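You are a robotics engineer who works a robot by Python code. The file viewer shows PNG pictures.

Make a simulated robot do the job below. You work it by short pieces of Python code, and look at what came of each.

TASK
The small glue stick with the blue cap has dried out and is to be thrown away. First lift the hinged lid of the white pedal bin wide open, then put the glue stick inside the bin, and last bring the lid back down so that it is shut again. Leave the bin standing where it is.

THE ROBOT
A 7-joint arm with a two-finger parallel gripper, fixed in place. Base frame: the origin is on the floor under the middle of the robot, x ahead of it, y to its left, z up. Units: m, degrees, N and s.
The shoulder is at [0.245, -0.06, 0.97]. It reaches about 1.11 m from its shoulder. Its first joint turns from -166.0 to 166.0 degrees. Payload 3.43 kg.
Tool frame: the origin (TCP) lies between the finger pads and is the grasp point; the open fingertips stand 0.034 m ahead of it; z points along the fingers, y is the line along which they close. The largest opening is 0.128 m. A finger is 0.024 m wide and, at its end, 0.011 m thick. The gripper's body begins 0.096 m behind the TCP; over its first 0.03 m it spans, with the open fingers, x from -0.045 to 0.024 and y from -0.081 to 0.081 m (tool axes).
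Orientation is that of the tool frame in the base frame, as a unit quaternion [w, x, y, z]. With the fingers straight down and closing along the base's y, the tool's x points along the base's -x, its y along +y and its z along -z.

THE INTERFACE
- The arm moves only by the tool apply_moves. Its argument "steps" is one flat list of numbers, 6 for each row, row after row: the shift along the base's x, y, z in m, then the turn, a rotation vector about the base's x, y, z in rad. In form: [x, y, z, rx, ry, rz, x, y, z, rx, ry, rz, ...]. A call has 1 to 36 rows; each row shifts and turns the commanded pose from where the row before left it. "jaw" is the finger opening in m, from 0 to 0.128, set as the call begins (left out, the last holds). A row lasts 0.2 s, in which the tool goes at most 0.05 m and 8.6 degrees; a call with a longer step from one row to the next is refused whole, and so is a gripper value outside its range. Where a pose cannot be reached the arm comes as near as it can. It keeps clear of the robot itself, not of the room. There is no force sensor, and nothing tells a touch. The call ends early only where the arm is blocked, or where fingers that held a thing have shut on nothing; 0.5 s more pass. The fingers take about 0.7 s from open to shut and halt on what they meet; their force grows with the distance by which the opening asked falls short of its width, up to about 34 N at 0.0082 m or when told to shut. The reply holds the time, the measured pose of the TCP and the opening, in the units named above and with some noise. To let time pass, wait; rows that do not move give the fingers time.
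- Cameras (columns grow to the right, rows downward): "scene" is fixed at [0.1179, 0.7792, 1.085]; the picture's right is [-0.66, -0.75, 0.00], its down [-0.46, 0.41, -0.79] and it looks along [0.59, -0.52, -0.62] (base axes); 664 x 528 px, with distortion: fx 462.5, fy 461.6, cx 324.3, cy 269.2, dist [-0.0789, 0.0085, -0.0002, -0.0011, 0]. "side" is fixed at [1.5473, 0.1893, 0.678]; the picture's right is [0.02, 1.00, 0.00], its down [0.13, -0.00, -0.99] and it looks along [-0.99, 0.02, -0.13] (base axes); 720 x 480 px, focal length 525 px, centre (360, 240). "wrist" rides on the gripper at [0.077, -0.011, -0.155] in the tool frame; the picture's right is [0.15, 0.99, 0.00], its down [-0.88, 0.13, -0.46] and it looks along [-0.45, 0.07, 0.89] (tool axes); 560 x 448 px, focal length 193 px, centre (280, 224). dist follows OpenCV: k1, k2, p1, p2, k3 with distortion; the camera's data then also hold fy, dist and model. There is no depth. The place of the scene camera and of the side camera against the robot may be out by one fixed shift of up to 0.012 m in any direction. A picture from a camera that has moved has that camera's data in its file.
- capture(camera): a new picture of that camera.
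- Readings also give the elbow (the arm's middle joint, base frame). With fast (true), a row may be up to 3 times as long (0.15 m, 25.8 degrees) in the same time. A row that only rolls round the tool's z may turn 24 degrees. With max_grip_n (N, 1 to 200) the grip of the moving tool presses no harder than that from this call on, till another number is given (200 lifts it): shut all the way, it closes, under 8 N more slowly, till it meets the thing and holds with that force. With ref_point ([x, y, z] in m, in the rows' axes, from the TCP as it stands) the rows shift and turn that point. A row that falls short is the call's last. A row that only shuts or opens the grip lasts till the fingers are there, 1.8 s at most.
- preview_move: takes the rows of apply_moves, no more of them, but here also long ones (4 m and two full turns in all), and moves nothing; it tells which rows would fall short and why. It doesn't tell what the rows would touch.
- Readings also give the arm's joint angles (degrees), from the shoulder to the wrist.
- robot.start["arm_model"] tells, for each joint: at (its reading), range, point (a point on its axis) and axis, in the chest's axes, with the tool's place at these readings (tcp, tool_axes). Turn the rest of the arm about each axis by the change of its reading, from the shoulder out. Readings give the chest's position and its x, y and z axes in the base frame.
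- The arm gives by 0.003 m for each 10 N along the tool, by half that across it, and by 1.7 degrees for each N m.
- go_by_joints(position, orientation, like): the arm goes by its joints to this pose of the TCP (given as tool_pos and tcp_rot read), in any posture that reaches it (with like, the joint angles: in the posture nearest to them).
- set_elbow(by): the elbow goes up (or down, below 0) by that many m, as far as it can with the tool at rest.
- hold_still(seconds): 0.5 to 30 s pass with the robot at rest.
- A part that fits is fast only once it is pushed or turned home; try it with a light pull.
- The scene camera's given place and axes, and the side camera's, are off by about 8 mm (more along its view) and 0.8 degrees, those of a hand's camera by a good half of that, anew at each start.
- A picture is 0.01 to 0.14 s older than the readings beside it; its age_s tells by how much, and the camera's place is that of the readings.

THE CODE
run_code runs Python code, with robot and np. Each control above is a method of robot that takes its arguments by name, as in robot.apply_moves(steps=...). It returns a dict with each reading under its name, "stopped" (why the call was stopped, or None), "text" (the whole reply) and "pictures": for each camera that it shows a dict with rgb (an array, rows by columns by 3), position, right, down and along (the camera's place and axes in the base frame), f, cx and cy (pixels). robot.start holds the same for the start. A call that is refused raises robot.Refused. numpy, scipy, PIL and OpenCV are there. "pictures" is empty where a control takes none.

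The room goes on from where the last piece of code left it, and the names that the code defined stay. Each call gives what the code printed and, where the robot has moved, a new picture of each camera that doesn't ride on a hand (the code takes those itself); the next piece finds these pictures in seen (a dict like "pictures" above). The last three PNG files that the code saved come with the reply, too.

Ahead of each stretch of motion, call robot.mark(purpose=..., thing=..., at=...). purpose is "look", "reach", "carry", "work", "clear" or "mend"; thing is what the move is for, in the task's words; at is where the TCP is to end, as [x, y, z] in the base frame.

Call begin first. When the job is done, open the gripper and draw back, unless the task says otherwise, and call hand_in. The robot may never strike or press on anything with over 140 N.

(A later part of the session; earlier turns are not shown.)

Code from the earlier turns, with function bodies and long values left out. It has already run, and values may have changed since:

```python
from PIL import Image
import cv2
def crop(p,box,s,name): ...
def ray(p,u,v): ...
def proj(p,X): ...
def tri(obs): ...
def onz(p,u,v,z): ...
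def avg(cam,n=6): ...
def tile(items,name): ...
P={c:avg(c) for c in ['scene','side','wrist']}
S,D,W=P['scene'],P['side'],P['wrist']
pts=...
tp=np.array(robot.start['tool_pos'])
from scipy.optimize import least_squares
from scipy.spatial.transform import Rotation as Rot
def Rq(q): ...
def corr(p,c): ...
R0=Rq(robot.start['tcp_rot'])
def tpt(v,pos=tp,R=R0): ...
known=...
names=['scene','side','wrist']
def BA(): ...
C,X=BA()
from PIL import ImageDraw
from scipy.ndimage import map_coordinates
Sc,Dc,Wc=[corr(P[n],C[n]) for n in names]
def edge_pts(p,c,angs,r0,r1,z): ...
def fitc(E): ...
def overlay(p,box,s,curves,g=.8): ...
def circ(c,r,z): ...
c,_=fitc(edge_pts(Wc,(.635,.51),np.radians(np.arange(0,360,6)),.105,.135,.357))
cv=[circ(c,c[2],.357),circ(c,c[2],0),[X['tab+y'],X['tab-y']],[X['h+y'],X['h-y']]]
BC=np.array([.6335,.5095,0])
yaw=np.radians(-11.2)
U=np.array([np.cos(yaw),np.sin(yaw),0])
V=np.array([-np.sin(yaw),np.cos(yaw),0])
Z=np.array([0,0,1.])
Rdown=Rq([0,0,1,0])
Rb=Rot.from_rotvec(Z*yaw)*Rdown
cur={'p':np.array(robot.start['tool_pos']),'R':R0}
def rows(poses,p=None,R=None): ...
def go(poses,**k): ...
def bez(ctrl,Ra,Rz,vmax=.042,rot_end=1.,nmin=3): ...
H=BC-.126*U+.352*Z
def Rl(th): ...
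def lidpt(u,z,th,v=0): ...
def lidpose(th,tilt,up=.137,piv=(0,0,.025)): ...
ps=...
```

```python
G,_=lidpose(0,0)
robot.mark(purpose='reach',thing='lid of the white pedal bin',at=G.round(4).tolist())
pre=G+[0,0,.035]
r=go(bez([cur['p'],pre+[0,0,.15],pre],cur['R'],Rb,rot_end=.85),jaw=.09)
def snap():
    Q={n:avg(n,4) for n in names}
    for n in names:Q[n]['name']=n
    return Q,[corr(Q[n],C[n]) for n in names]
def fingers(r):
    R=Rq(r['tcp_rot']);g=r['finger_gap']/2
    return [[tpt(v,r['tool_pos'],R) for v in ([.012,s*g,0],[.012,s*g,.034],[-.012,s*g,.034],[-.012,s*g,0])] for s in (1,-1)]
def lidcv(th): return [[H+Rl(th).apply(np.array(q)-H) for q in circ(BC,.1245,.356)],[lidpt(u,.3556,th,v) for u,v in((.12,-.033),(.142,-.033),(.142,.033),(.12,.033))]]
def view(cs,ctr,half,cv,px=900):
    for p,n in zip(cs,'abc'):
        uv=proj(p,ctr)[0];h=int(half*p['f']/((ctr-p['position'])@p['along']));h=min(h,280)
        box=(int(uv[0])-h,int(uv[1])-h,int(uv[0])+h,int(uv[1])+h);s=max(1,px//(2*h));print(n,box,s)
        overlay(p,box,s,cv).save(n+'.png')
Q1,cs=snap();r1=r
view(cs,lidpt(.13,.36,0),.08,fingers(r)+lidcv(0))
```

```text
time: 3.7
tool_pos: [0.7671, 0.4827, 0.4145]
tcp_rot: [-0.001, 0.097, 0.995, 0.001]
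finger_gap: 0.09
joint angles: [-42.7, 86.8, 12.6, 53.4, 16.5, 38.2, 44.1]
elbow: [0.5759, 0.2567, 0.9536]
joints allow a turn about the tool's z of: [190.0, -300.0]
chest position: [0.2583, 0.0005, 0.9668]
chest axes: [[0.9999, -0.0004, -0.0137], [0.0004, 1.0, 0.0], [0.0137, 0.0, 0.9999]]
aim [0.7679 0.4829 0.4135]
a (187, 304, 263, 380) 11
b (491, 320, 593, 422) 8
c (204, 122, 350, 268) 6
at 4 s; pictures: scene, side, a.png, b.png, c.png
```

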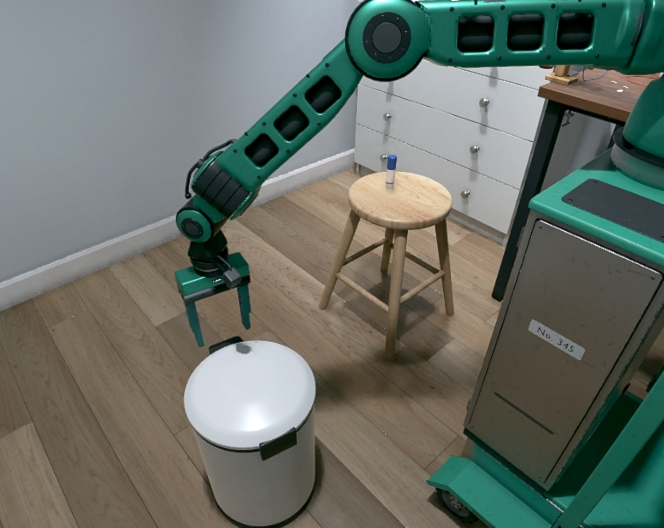

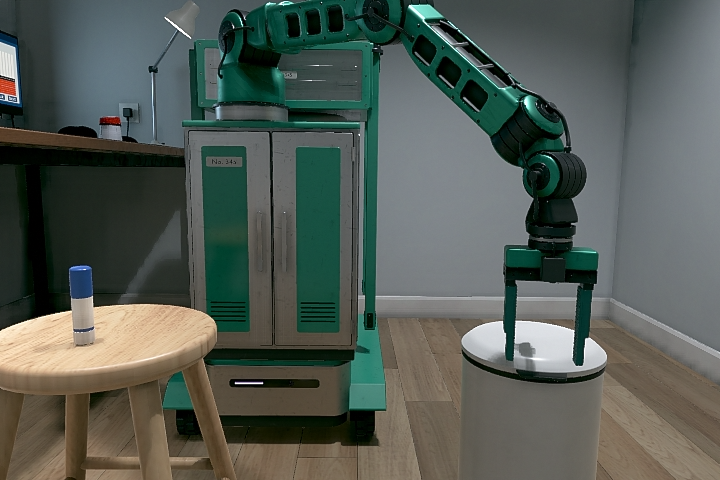

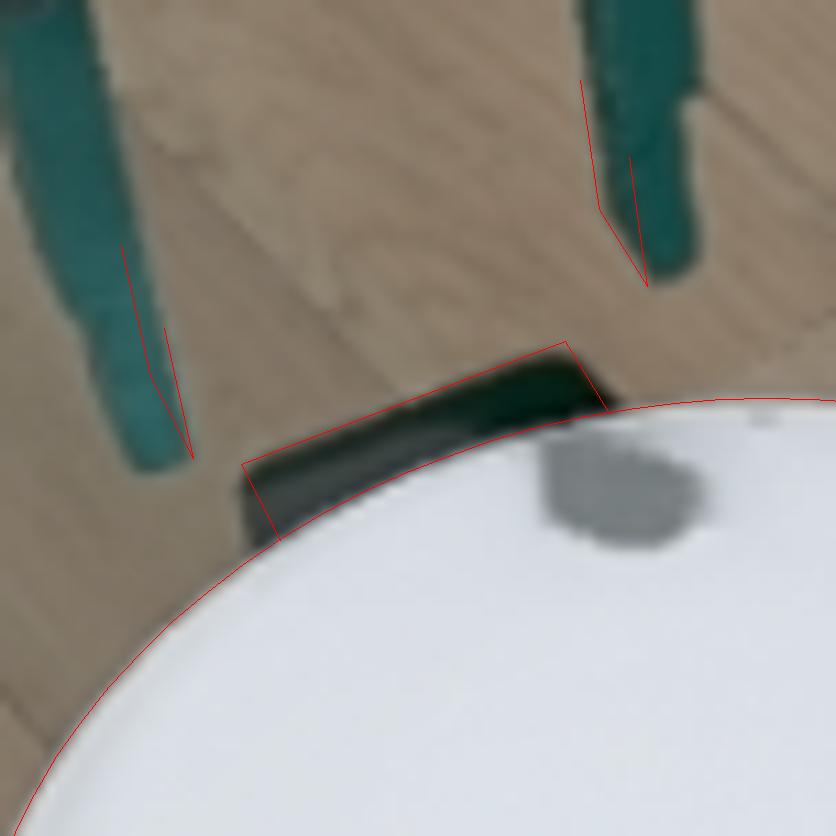

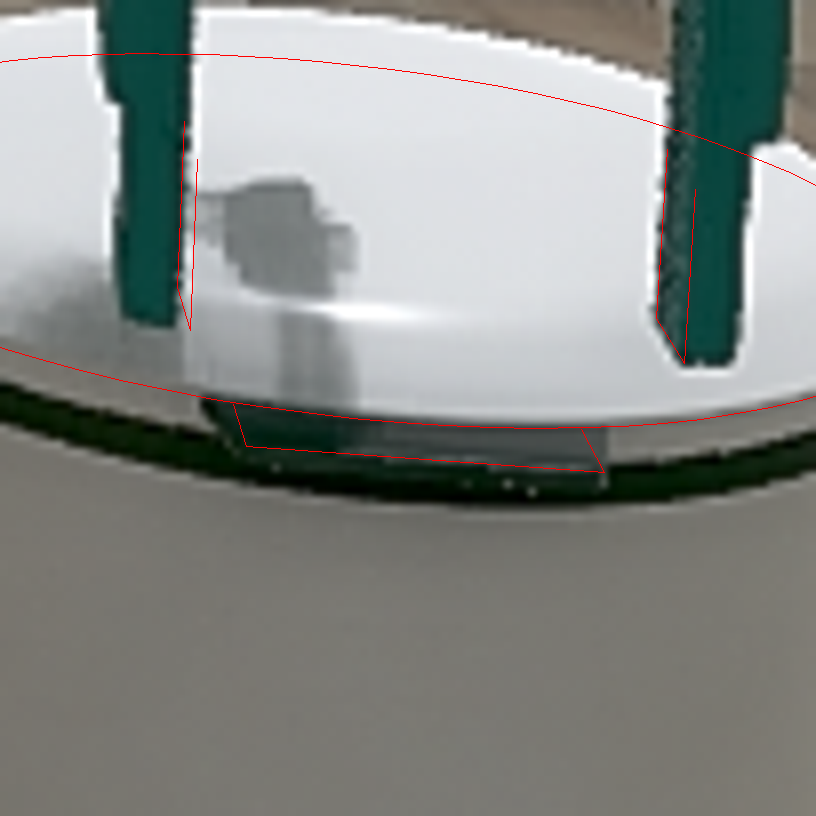

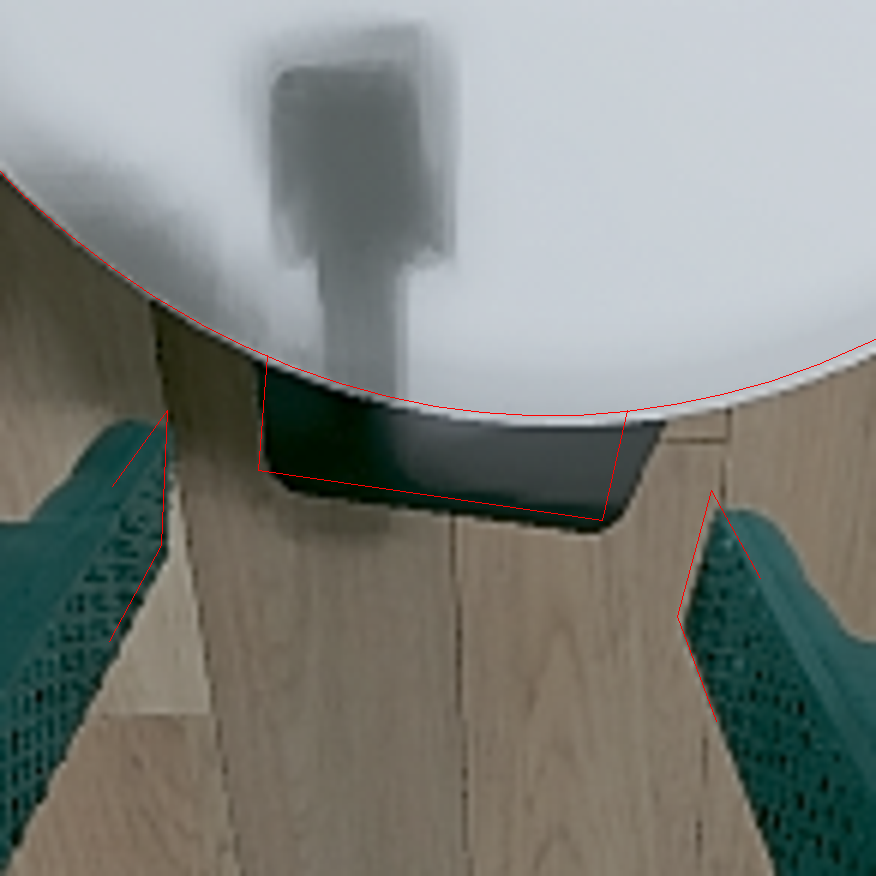

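```python
BC=BC+.001*V;H=BC-.126*U+.352*Z
def lidpose(th,tilt,up=.1255,piv=(.012,0,.0245)):
    R=Rl(tilt)*Rb;return lidpt(up,.3535,th)-R.apply(piv),R
G,_=lidpose(0,0)
print(robot.preview_move(steps=rows([lidpose(t,.6*t) for t in range(0,116,5)]))['text'])
robot.mark(purpose='reach',thing='lid of the white pedal bin',at=G.round(4).tolist())
r=go(bez([cur['p'],G],cur['R'],Rb))
r=go([(G,Rb)],jaw=0.0,max_grip_n=12)
Q2,cs=snap()
view(cs,lidpt(.13,.36,0),.08,fingers(r)+lidcv(0))
```

```text
would fall short: row 23, 24 (row 23: the arm would meet the robot's body; short by 0.012 m and 2.0 degrees; no clear posture reaches the last pose from here; it does with the tool turned by [-2.0, 11.0, -10.0] degrees about the base axes)
time: 4.8
tool_pos: [0.7688, 0.4838, 0.3803]
tcp_rot: [-0.001, 0.097, 0.995, 0.0]
finger_gap: 0.09
joint angles: [-43.3, 91.5, 11.9, 47.8, 15.9, 39.1, 43.8]
elbow: [0.5686, 0.2577, 0.9174]
joints allow a turn about the tool's z of: [180.0, -290.0]
chest position: [0.2584, 0.0006, 0.9667]
chest axes: [[0.9999, -0.0004, -0.0138], [0.0004, 1.0, -0.0001], [0.0138, 0.0001, 0.9999]]
aim [0.7686 0.4838 0.378 ]
time: 6.4
tool_pos: [0.7685, 0.4854, 0.3799]
tcp_rot: [0.001, 0.097, 0.995, 0.002]
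finger_gap: 0.075
joint angles: [-43.5, 91.5, 11.9, 47.9, 16.0, 38.6, 43.9]
elbow: [0.5688, 0.2565, 0.9167]
joints allow a turn about the tool's z of: [180.0, -290.0]
chest position: [0.2583, 0.0006, 0.9667]
chest axes: [[0.9999, -0.0004, -0.0138], [0.0004, 1.0, -0.0001], [0.0138, 0.0001, 0.9999]]
aim [0.7686 0.4838 0.378 ]
a (187, 304, 263, 380) 11
b (492, 320, 594, 422) 8
c (192, 122, 362, 292) 5
at 6 s; pictures: scene, side, a.png, b.png, c.png
```

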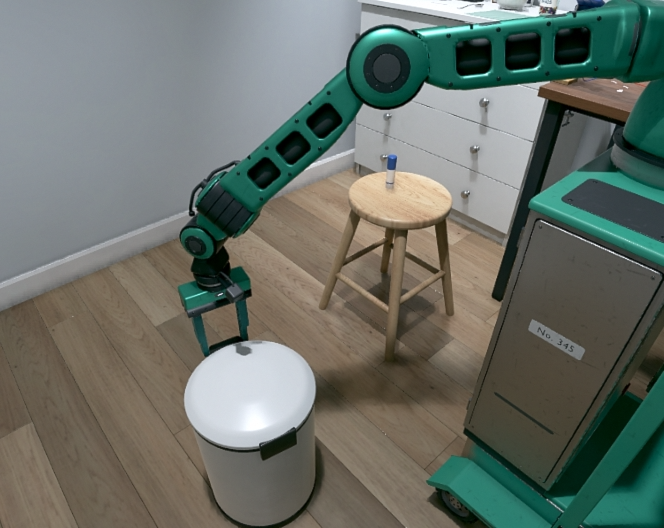

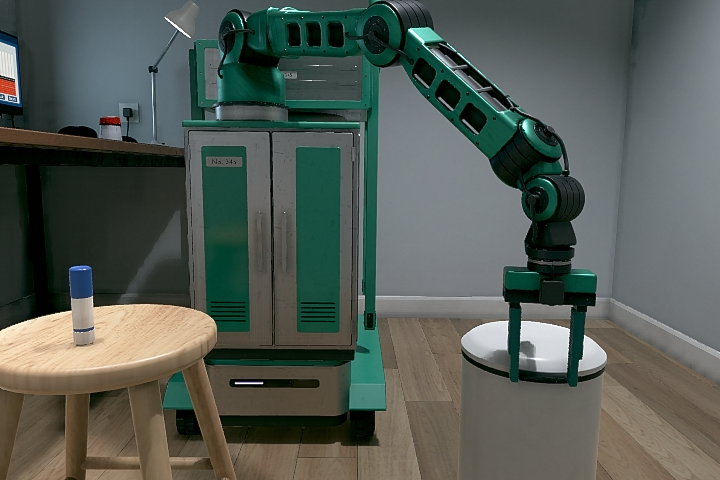

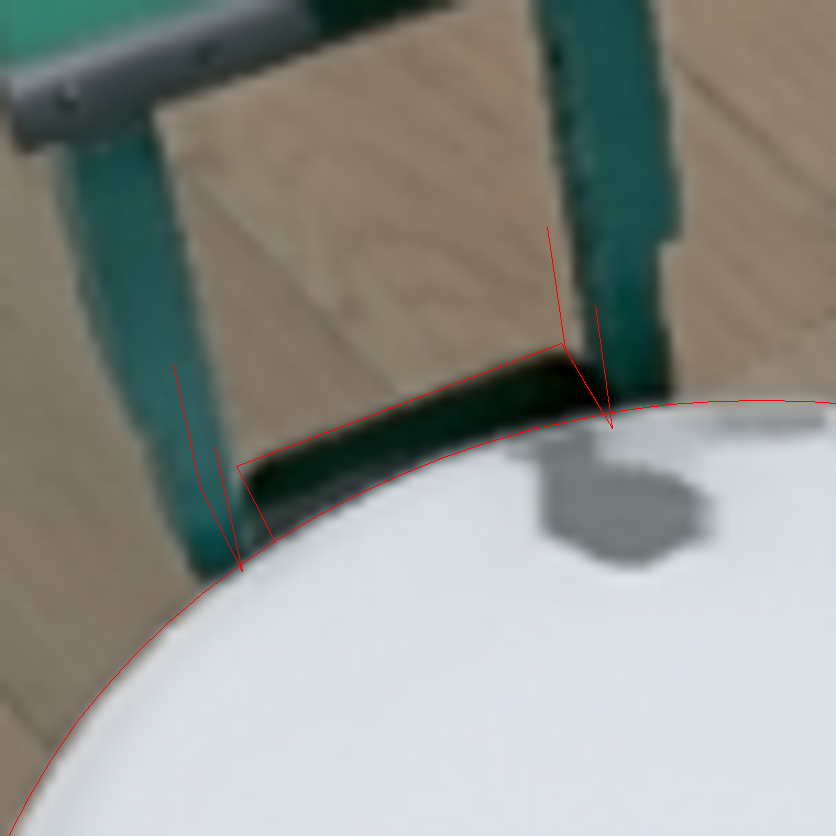

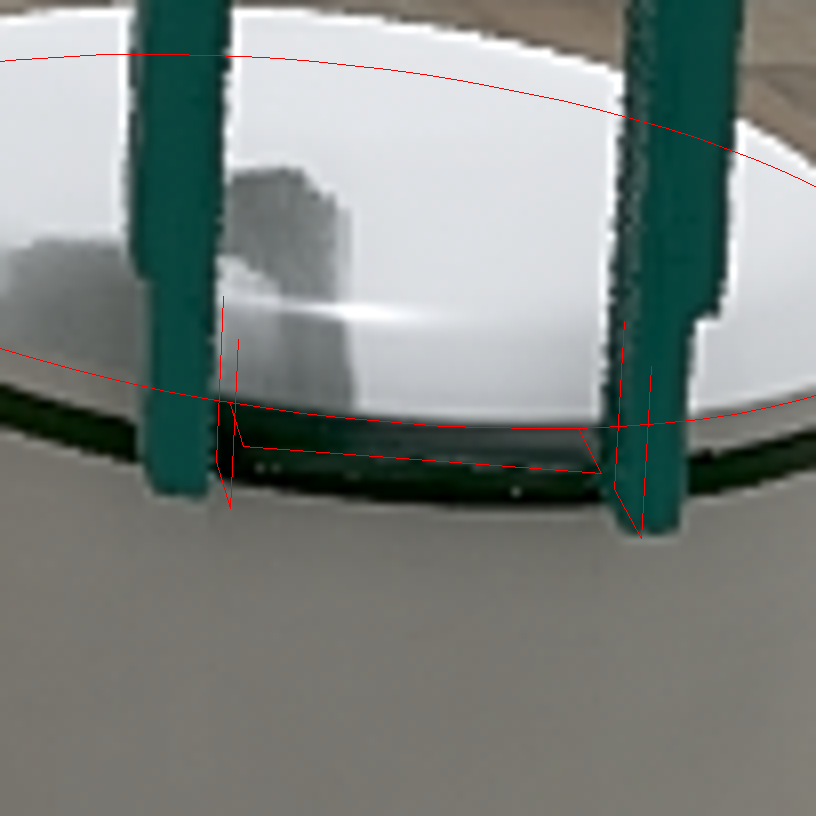

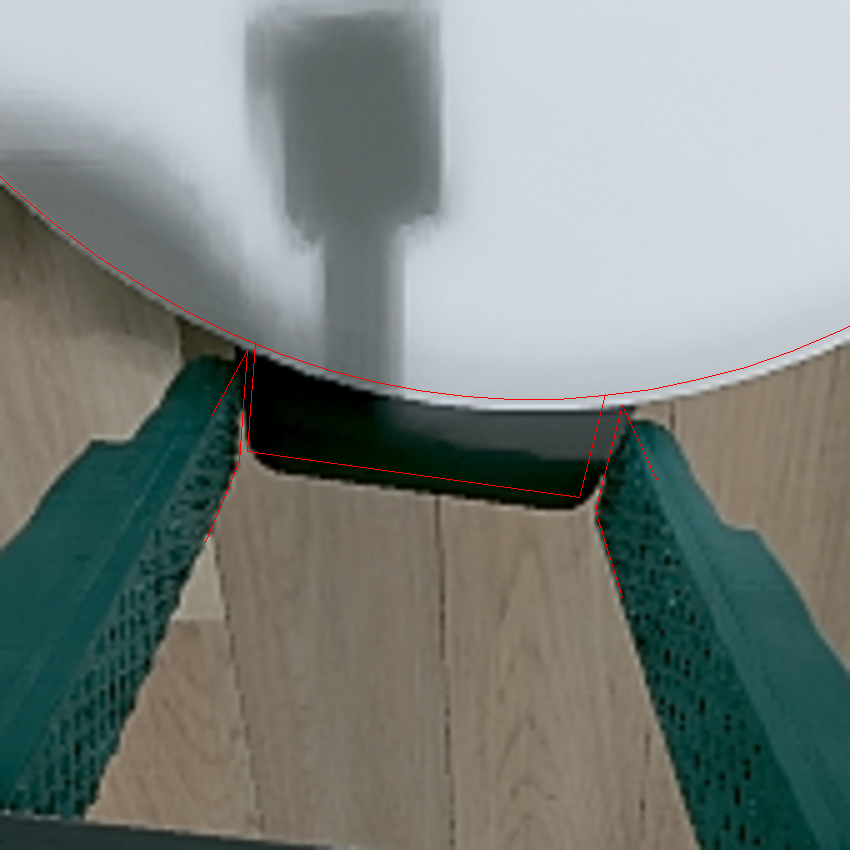

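```python
K=.5
robot.mark(purpose='work',thing='lid of the white pedal bin',at=lidpose(100,K*100)[0].round(4).tolist())
r=go([lidpose(t,K*t) for t in (1.5,4.5,9,14,19,24,29,34,39,44,48,50)])
Q3,cs=snap()
view(cs,lidpt(.03,.36,50),.18,fingers(r)+lidcv(50)+[circ(BC,.123,.347),circ(BC,.1245,0)])
```

```text
time: 9.2
tool_pos: [0.669, 0.5033, 0.5735]
tcp_rot: [0.213, 0.096, 0.972, -0.021]
finger_gap: 0.0748
joint angles: [-58.8, 65.0, 12.2, 85.3, 37.6, 18.0, 58.7]
elbow: [0.4616, 0.3121, 1.1258]
joints allow a turn about the tool's z of: [130.0, -290.0]
chest position: [0.2583, 0.0006, 0.9667]
chest axes: [[0.9999, -0.0001, -0.0138], [0.0001, 1.0, -0.0001], [0.0138, 0.0001, 0.9999]]
aim [0.6681 0.5037 0.5729]
a (144, 251, 356, 463) 4
b (434, 180, 630, 376) 4
c (93, -105, 493, 295) 2
at 9 s; pictures: scene, side, a.png, b.png, c.png
```

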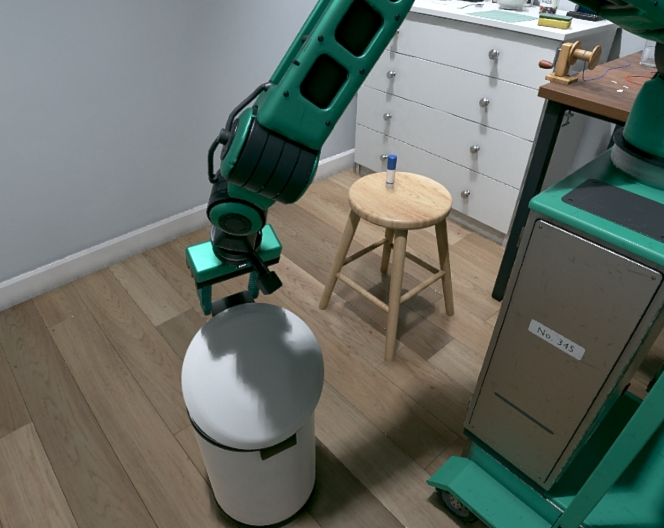

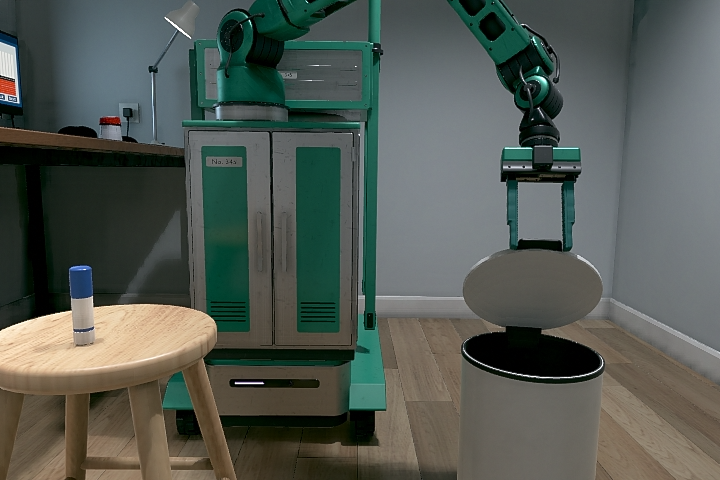

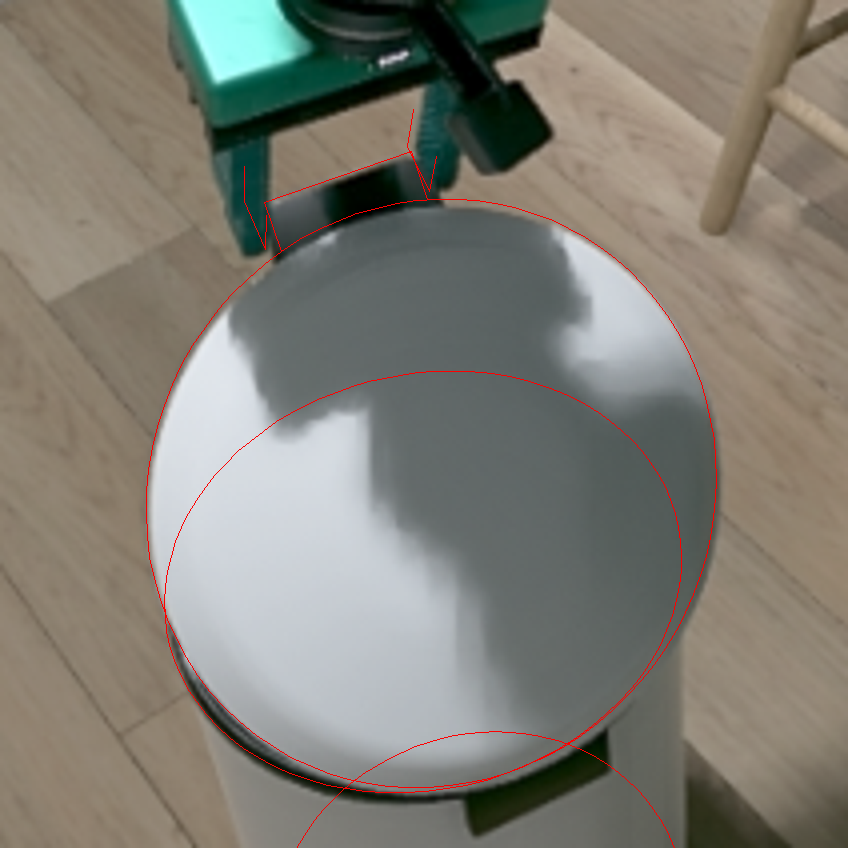

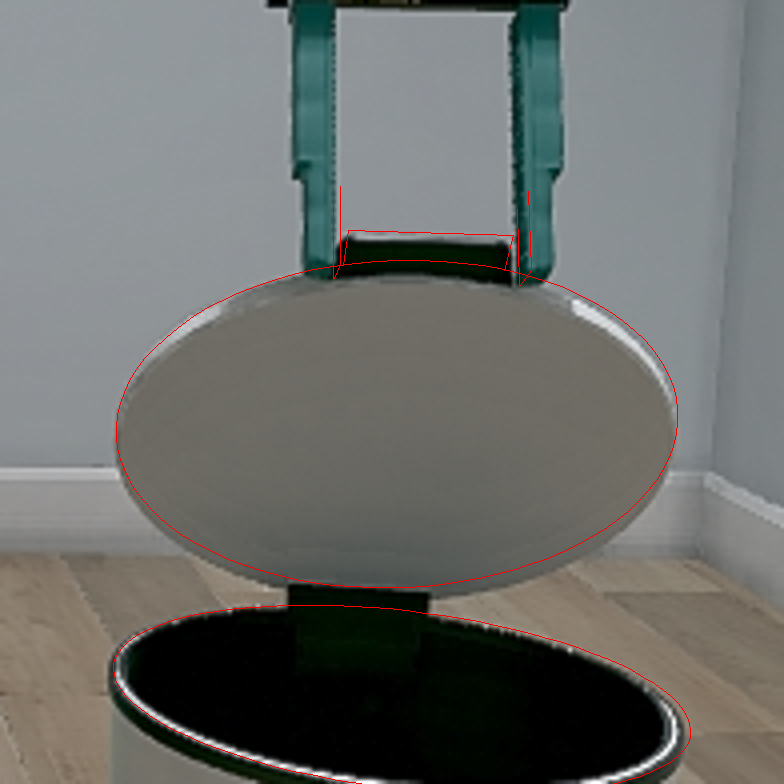

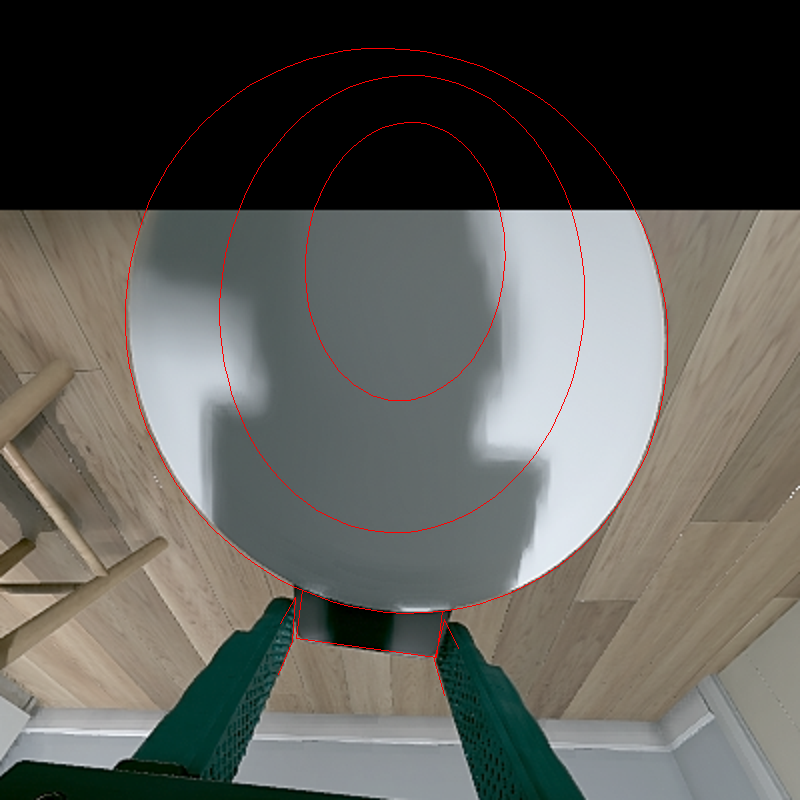

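```python
view(cs,lidpt(.13,.355,50),.06,fingers(r)+lidcv(50))
```

```text
a (195, 266, 265, 336) 12
b (505, 208, 575, 278) 12
c (215, 143, 341, 269) 7
at 9 s; pictures: a.png, b.png, c.png
```

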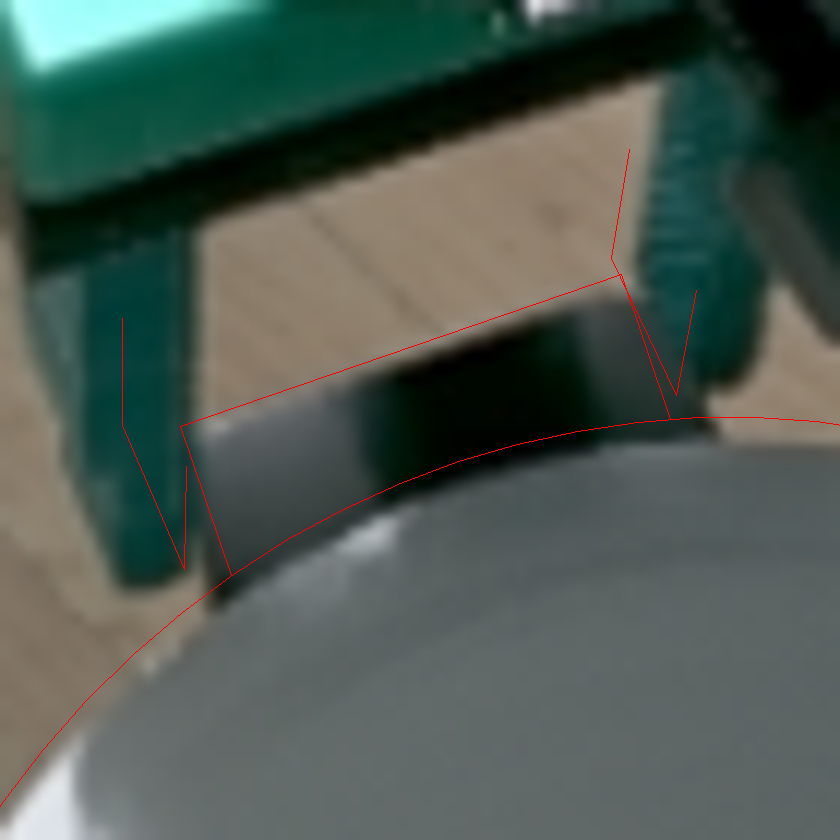

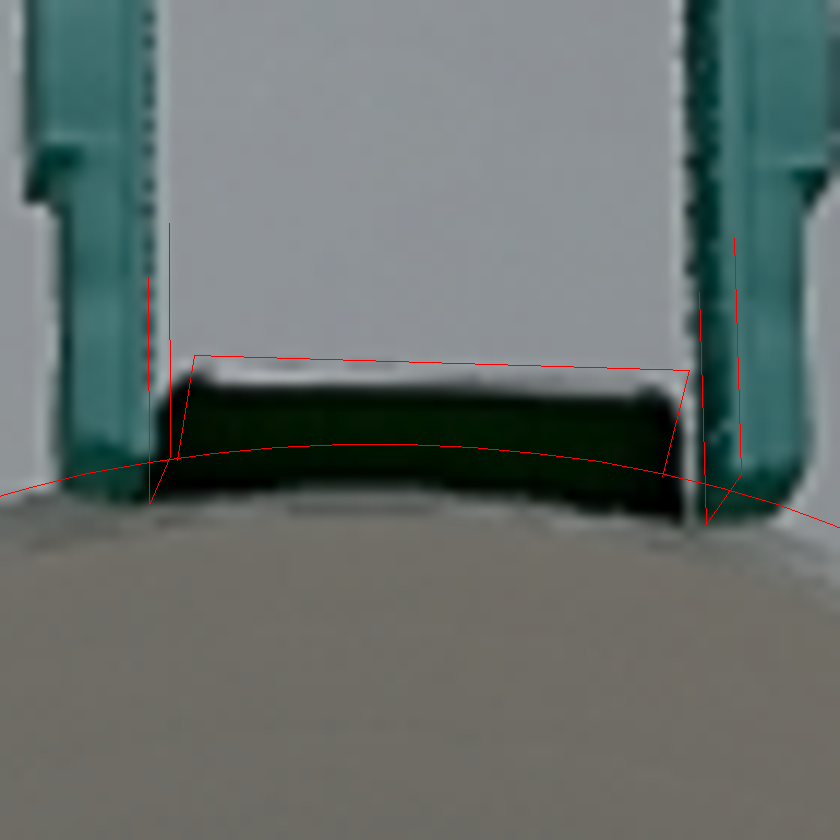

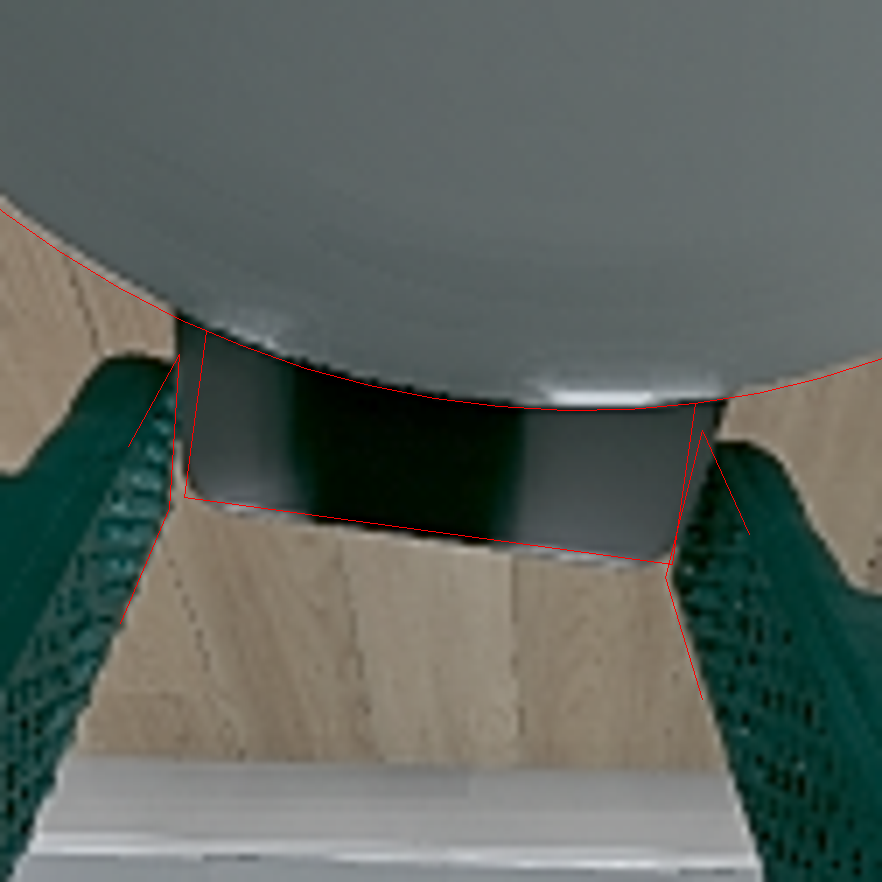

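```python
def op(t): return lidpose(t,K*t,up=.1255-.002*min(1,(t-50)/40))
r=go([op(t) for t in (52,56,61,66,71,76,81,86,90,93,95)])
Q4,cs=snap()
view(cs,lidpt(.13,.355,95),.08,fingers(r)+lidcv(95))
def binshift(Qa,Qb):
    out=[]
    for n,(x0,y0,x1,y1) in (('scene',(205,490,320,528)),('side',(455,360,612,392))):
        a=Qa[n]['rgb'][y0:y1,x0:x1].mean(2).astype(np.float32);b=Qb[n]['rgb'][y0:y1,x0:x1].mean(2).astype(np.float32)
        try: cc,M=cv2.findTransformECC(a,b,np.eye(2,3,dtype=np.float32),cv2.MOTION_TRANSLATION);out.append((n,round(cc,3),M[:,2].round(2)))
        except Exception as e: out.append((n,'fail'))
    return out
print(binshift(P,Q3),binshift(Q3,Q4))
```

```text
time: 11.8
tool_pos: [0.4779, 0.5414, 0.629]
tcp_rot: [0.403, 0.089, 0.91, -0.038]
finger_gap: 0.0739
joint angles: [-86.4, 67.4, 11.3, 85.6, 65.1, 21.9, 73.2]
elbow: [0.2678, 0.3764, 1.1074]
joints allow a turn about the tool's z of: [100.0, -190.0]
chest position: [0.2583, 0.0006, 0.9668]
chest axes: [[0.9999, -0.0001, -0.0137], [0.0001, 1.0, -0.0001], [0.0137, 0.0001, 0.9999]]
aim [0.4775 0.5414 0.6258]
a (218, 293, 336, 411) 7
b (488, 164, 566, 242) 11
c (193, 119, 363, 289) 5
[('scene', 0.816, array([0.72, 0.77], dtype=float32)), ('side', 'fail')] [('scene', 0.797, array([0.24, 0.09], dtype=float32)), ('side', 0.994, array([-0.22, -0.37], dtype=float32))]
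at 12 s; pictures: scene, side, a.png, b.png, c.png
```

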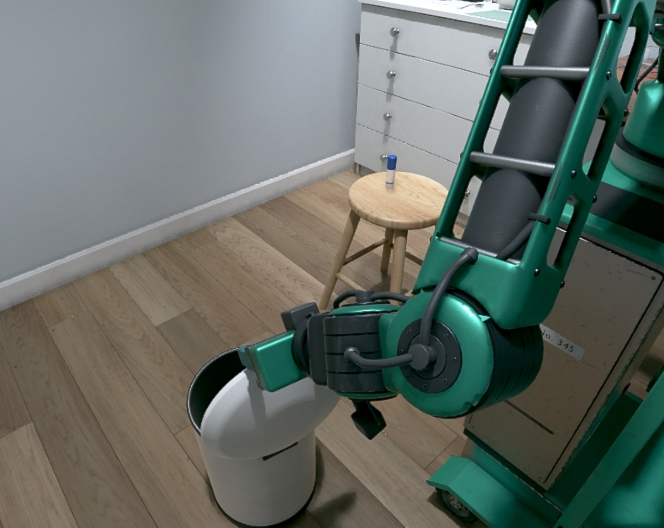

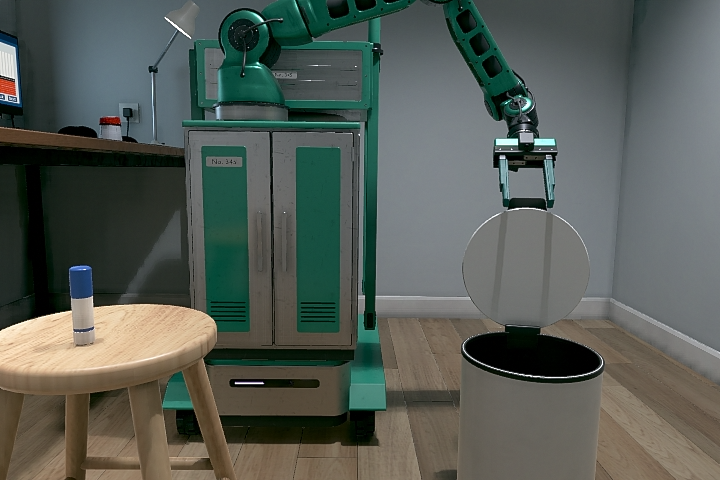

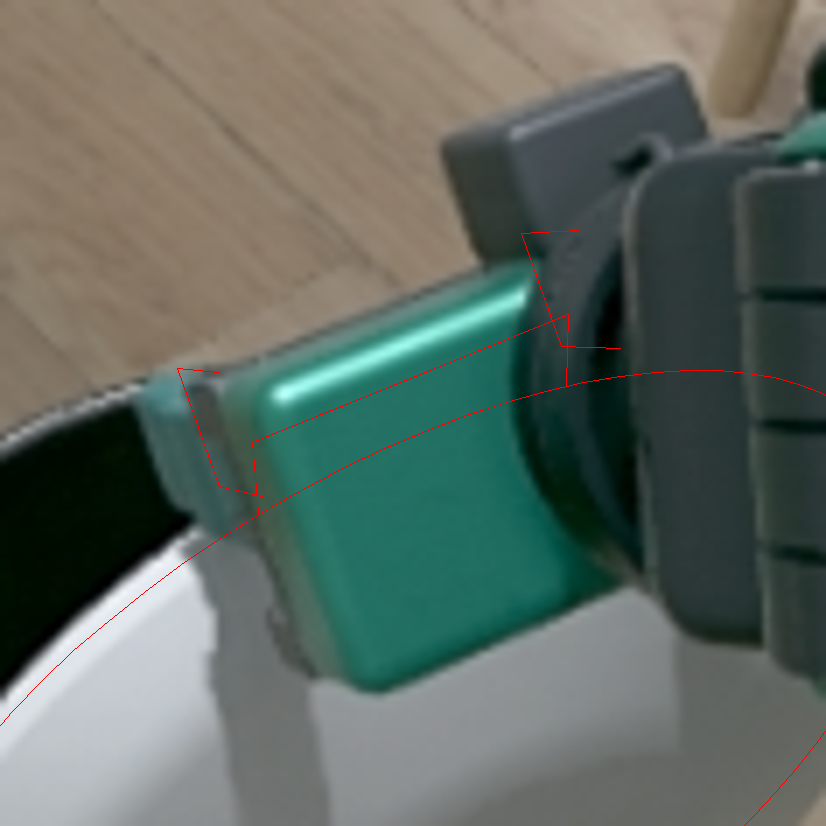

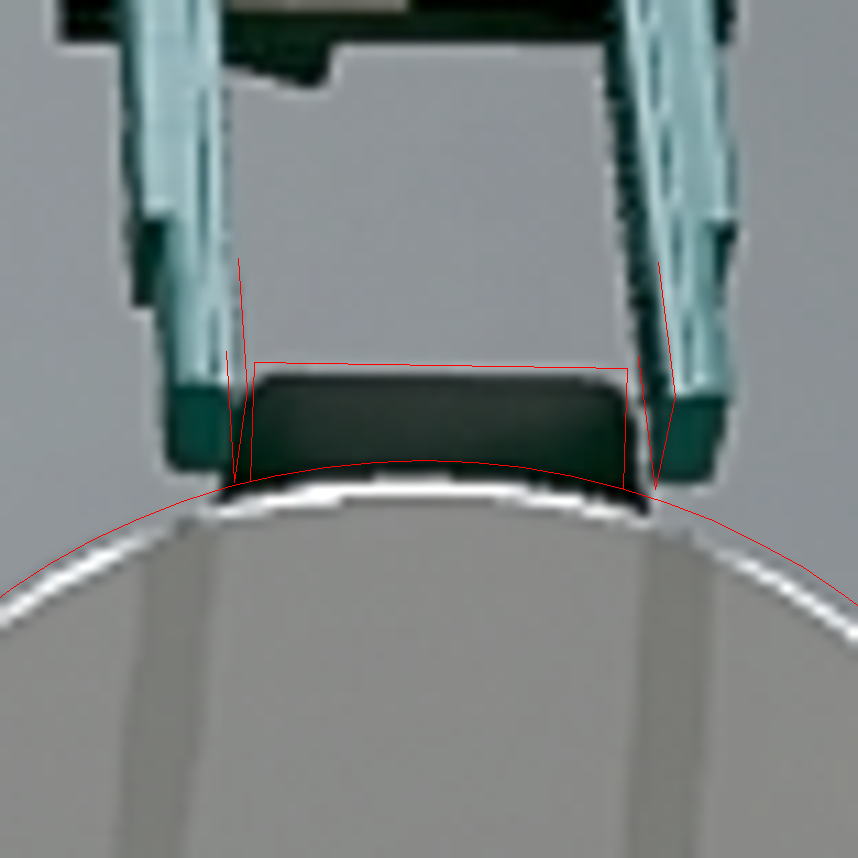

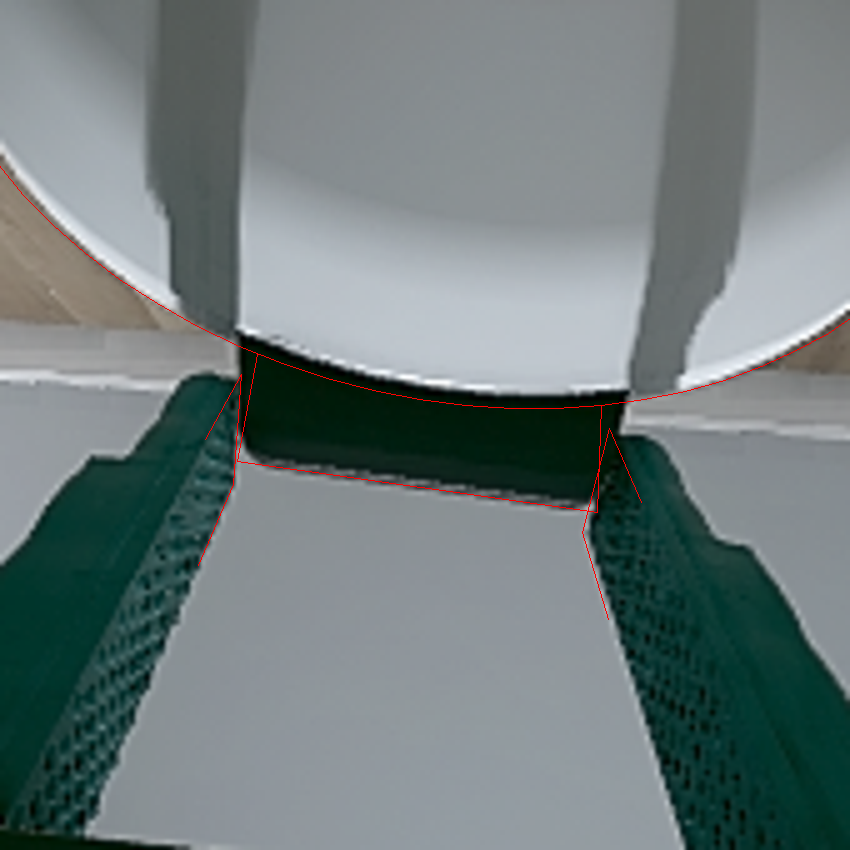

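```python
overlay(cs[0],(170,320,360,528),5,lidcv(95)+[circ(BC,.123,.347)]).save('a.png')
tile([(q['side'],(450,315,615,400),3) for q in (P,Q3,Q4)],'b.png')
tile([(q['scene'],(180,400,330,528),3) for q in (P,Q3,Q4)],'c.png')
def edge(img,x,y0,y1,sign):
    v=img[y0:y1,x-2:x+3].astype(float).mean((1,2));g=np.maximum(0,sign*np.diff(v))**2;return round(y0+1+(g*np.arange(len(g))).sum()/g.sum(),2)
def edgex(img,y,x0,x1,sign): return edge(img.transpose(1,0,2),y,x0,x1,sign)
def binstate(q): return (edge(q['side']['rgb'],550,381,388,1),edge(q['scene']['rgb'],245,449,460,1),edgex(q['side']['rgb'],400,455,468,-1),edge(q['scene']['rgb'],262,520,528,-1))
for q in (P,Q2,Q3,Q4): print(binstate(q))
```

```text
(np.float64(383.64), np.float64(452.61), np.float64(460.25), np.float64(526.15))
(np.float64(383.71), np.float64(452.54), np.float64(460.55), np.float64(526.04))
(np.float64(383.78), np.float64(451.97), np.float64(460.13), np.float64(525.72))
(np.float64(383.03), np.float64(457.82), np.float64(460.86), np.float64(526.14))
at 12 s; pictures: a.png, b.png, c.png
```

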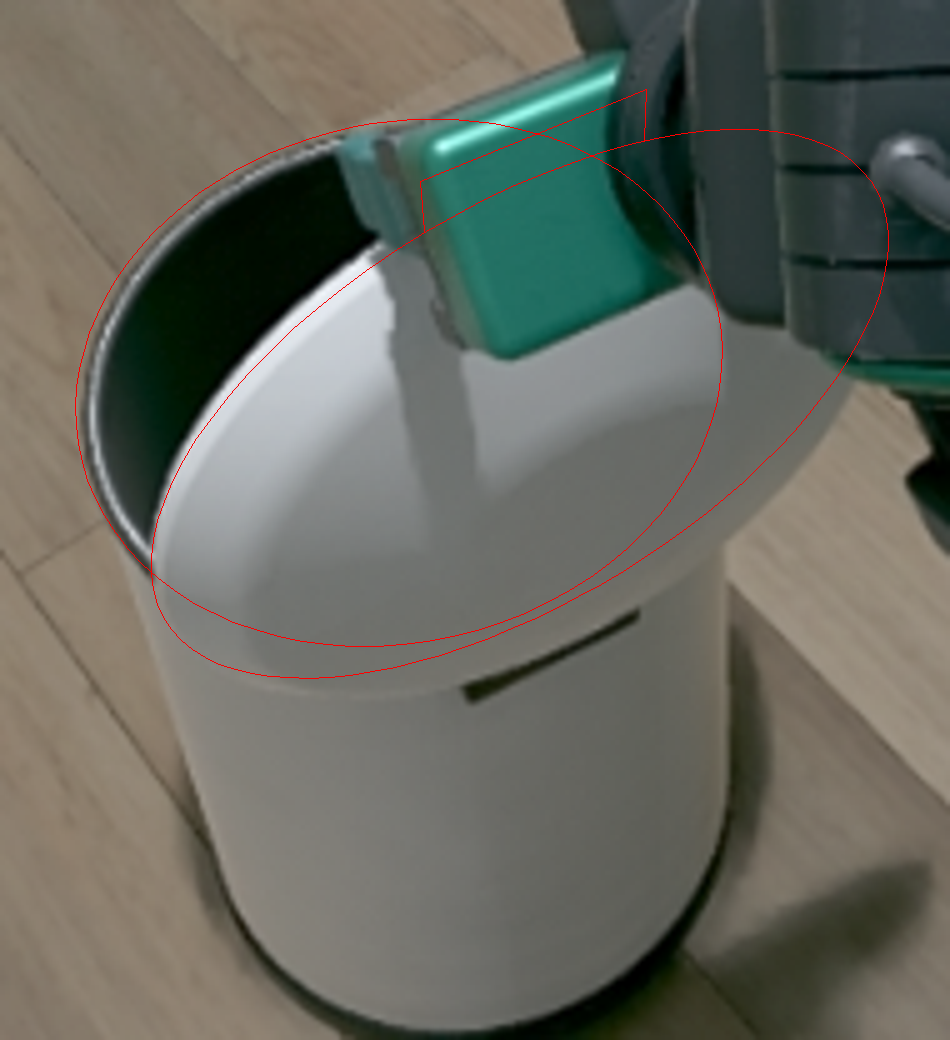

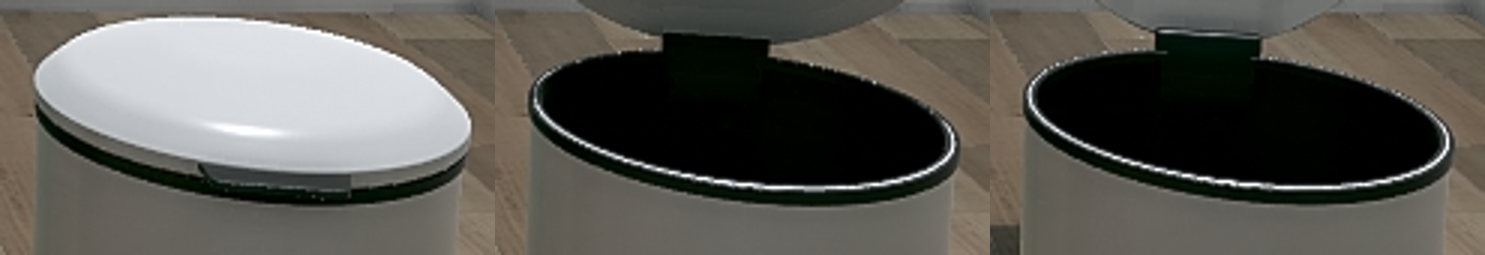

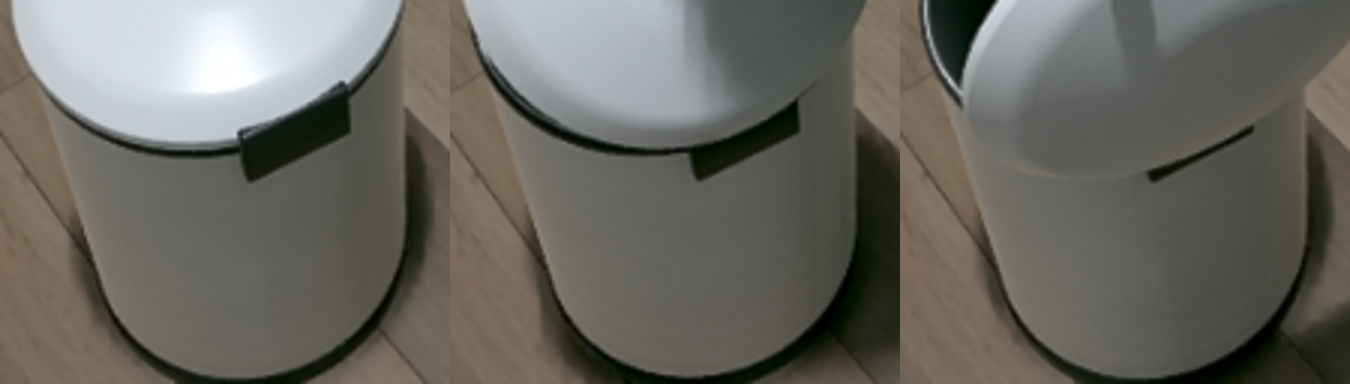

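```python
r=go([lidpose(t,K*t,up=u) for t,u in ((96.2,.1228),(97.8,.122),(99,.1215))])
Q5,cs=snap()
print(binshift(Q3,Q5),binstate(Q5))
view(cs,lidpt(.13,.355,99),.08,fingers(r)+lidcv(99))
overlay(cs[0],(170,320,360,528),4,lidcv(99)+[circ(BC,.123,.347)]).save('a.png')
```

```text
time: 13.0
tool_pos: [0.4614, 0.5438, 0.6285]
tcp_rot: [0.421, 0.089, 0.902, -0.042]
finger_gap: 0.0739
joint angles: [-89.2, 69.3, 10.6, 83.3, 67.8, 23.4, 73.2]
elbow: [0.2427, 0.3797, 1.0922]
joints allow a turn about the tool's z of: [100.0, -170.0]
chest position: [0.2581, 0.0004, 0.9668]
chest axes: [[0.9999, -0.0001, -0.0135], [0.0001, 1.0, 0.0002], [0.0135, -0.0002, 0.9999]]
aim [0.46   0.5449 0.6213]
[('scene', 0.848, array([0.75, 0.26], dtype=float32)), ('side', 0.677, array([-0.33,  1.94], dtype=float32))] (np.float64(383.93), np.float64(455.23), np.float64(460.18), np.float64(526.33))
a (222, 302, 342, 422) 7
b (488, 165, 564, 241) 11
c (192, 115, 364, 287) 5
at 13 s; pictures: scene, side, b.png, c.png, a.png
```

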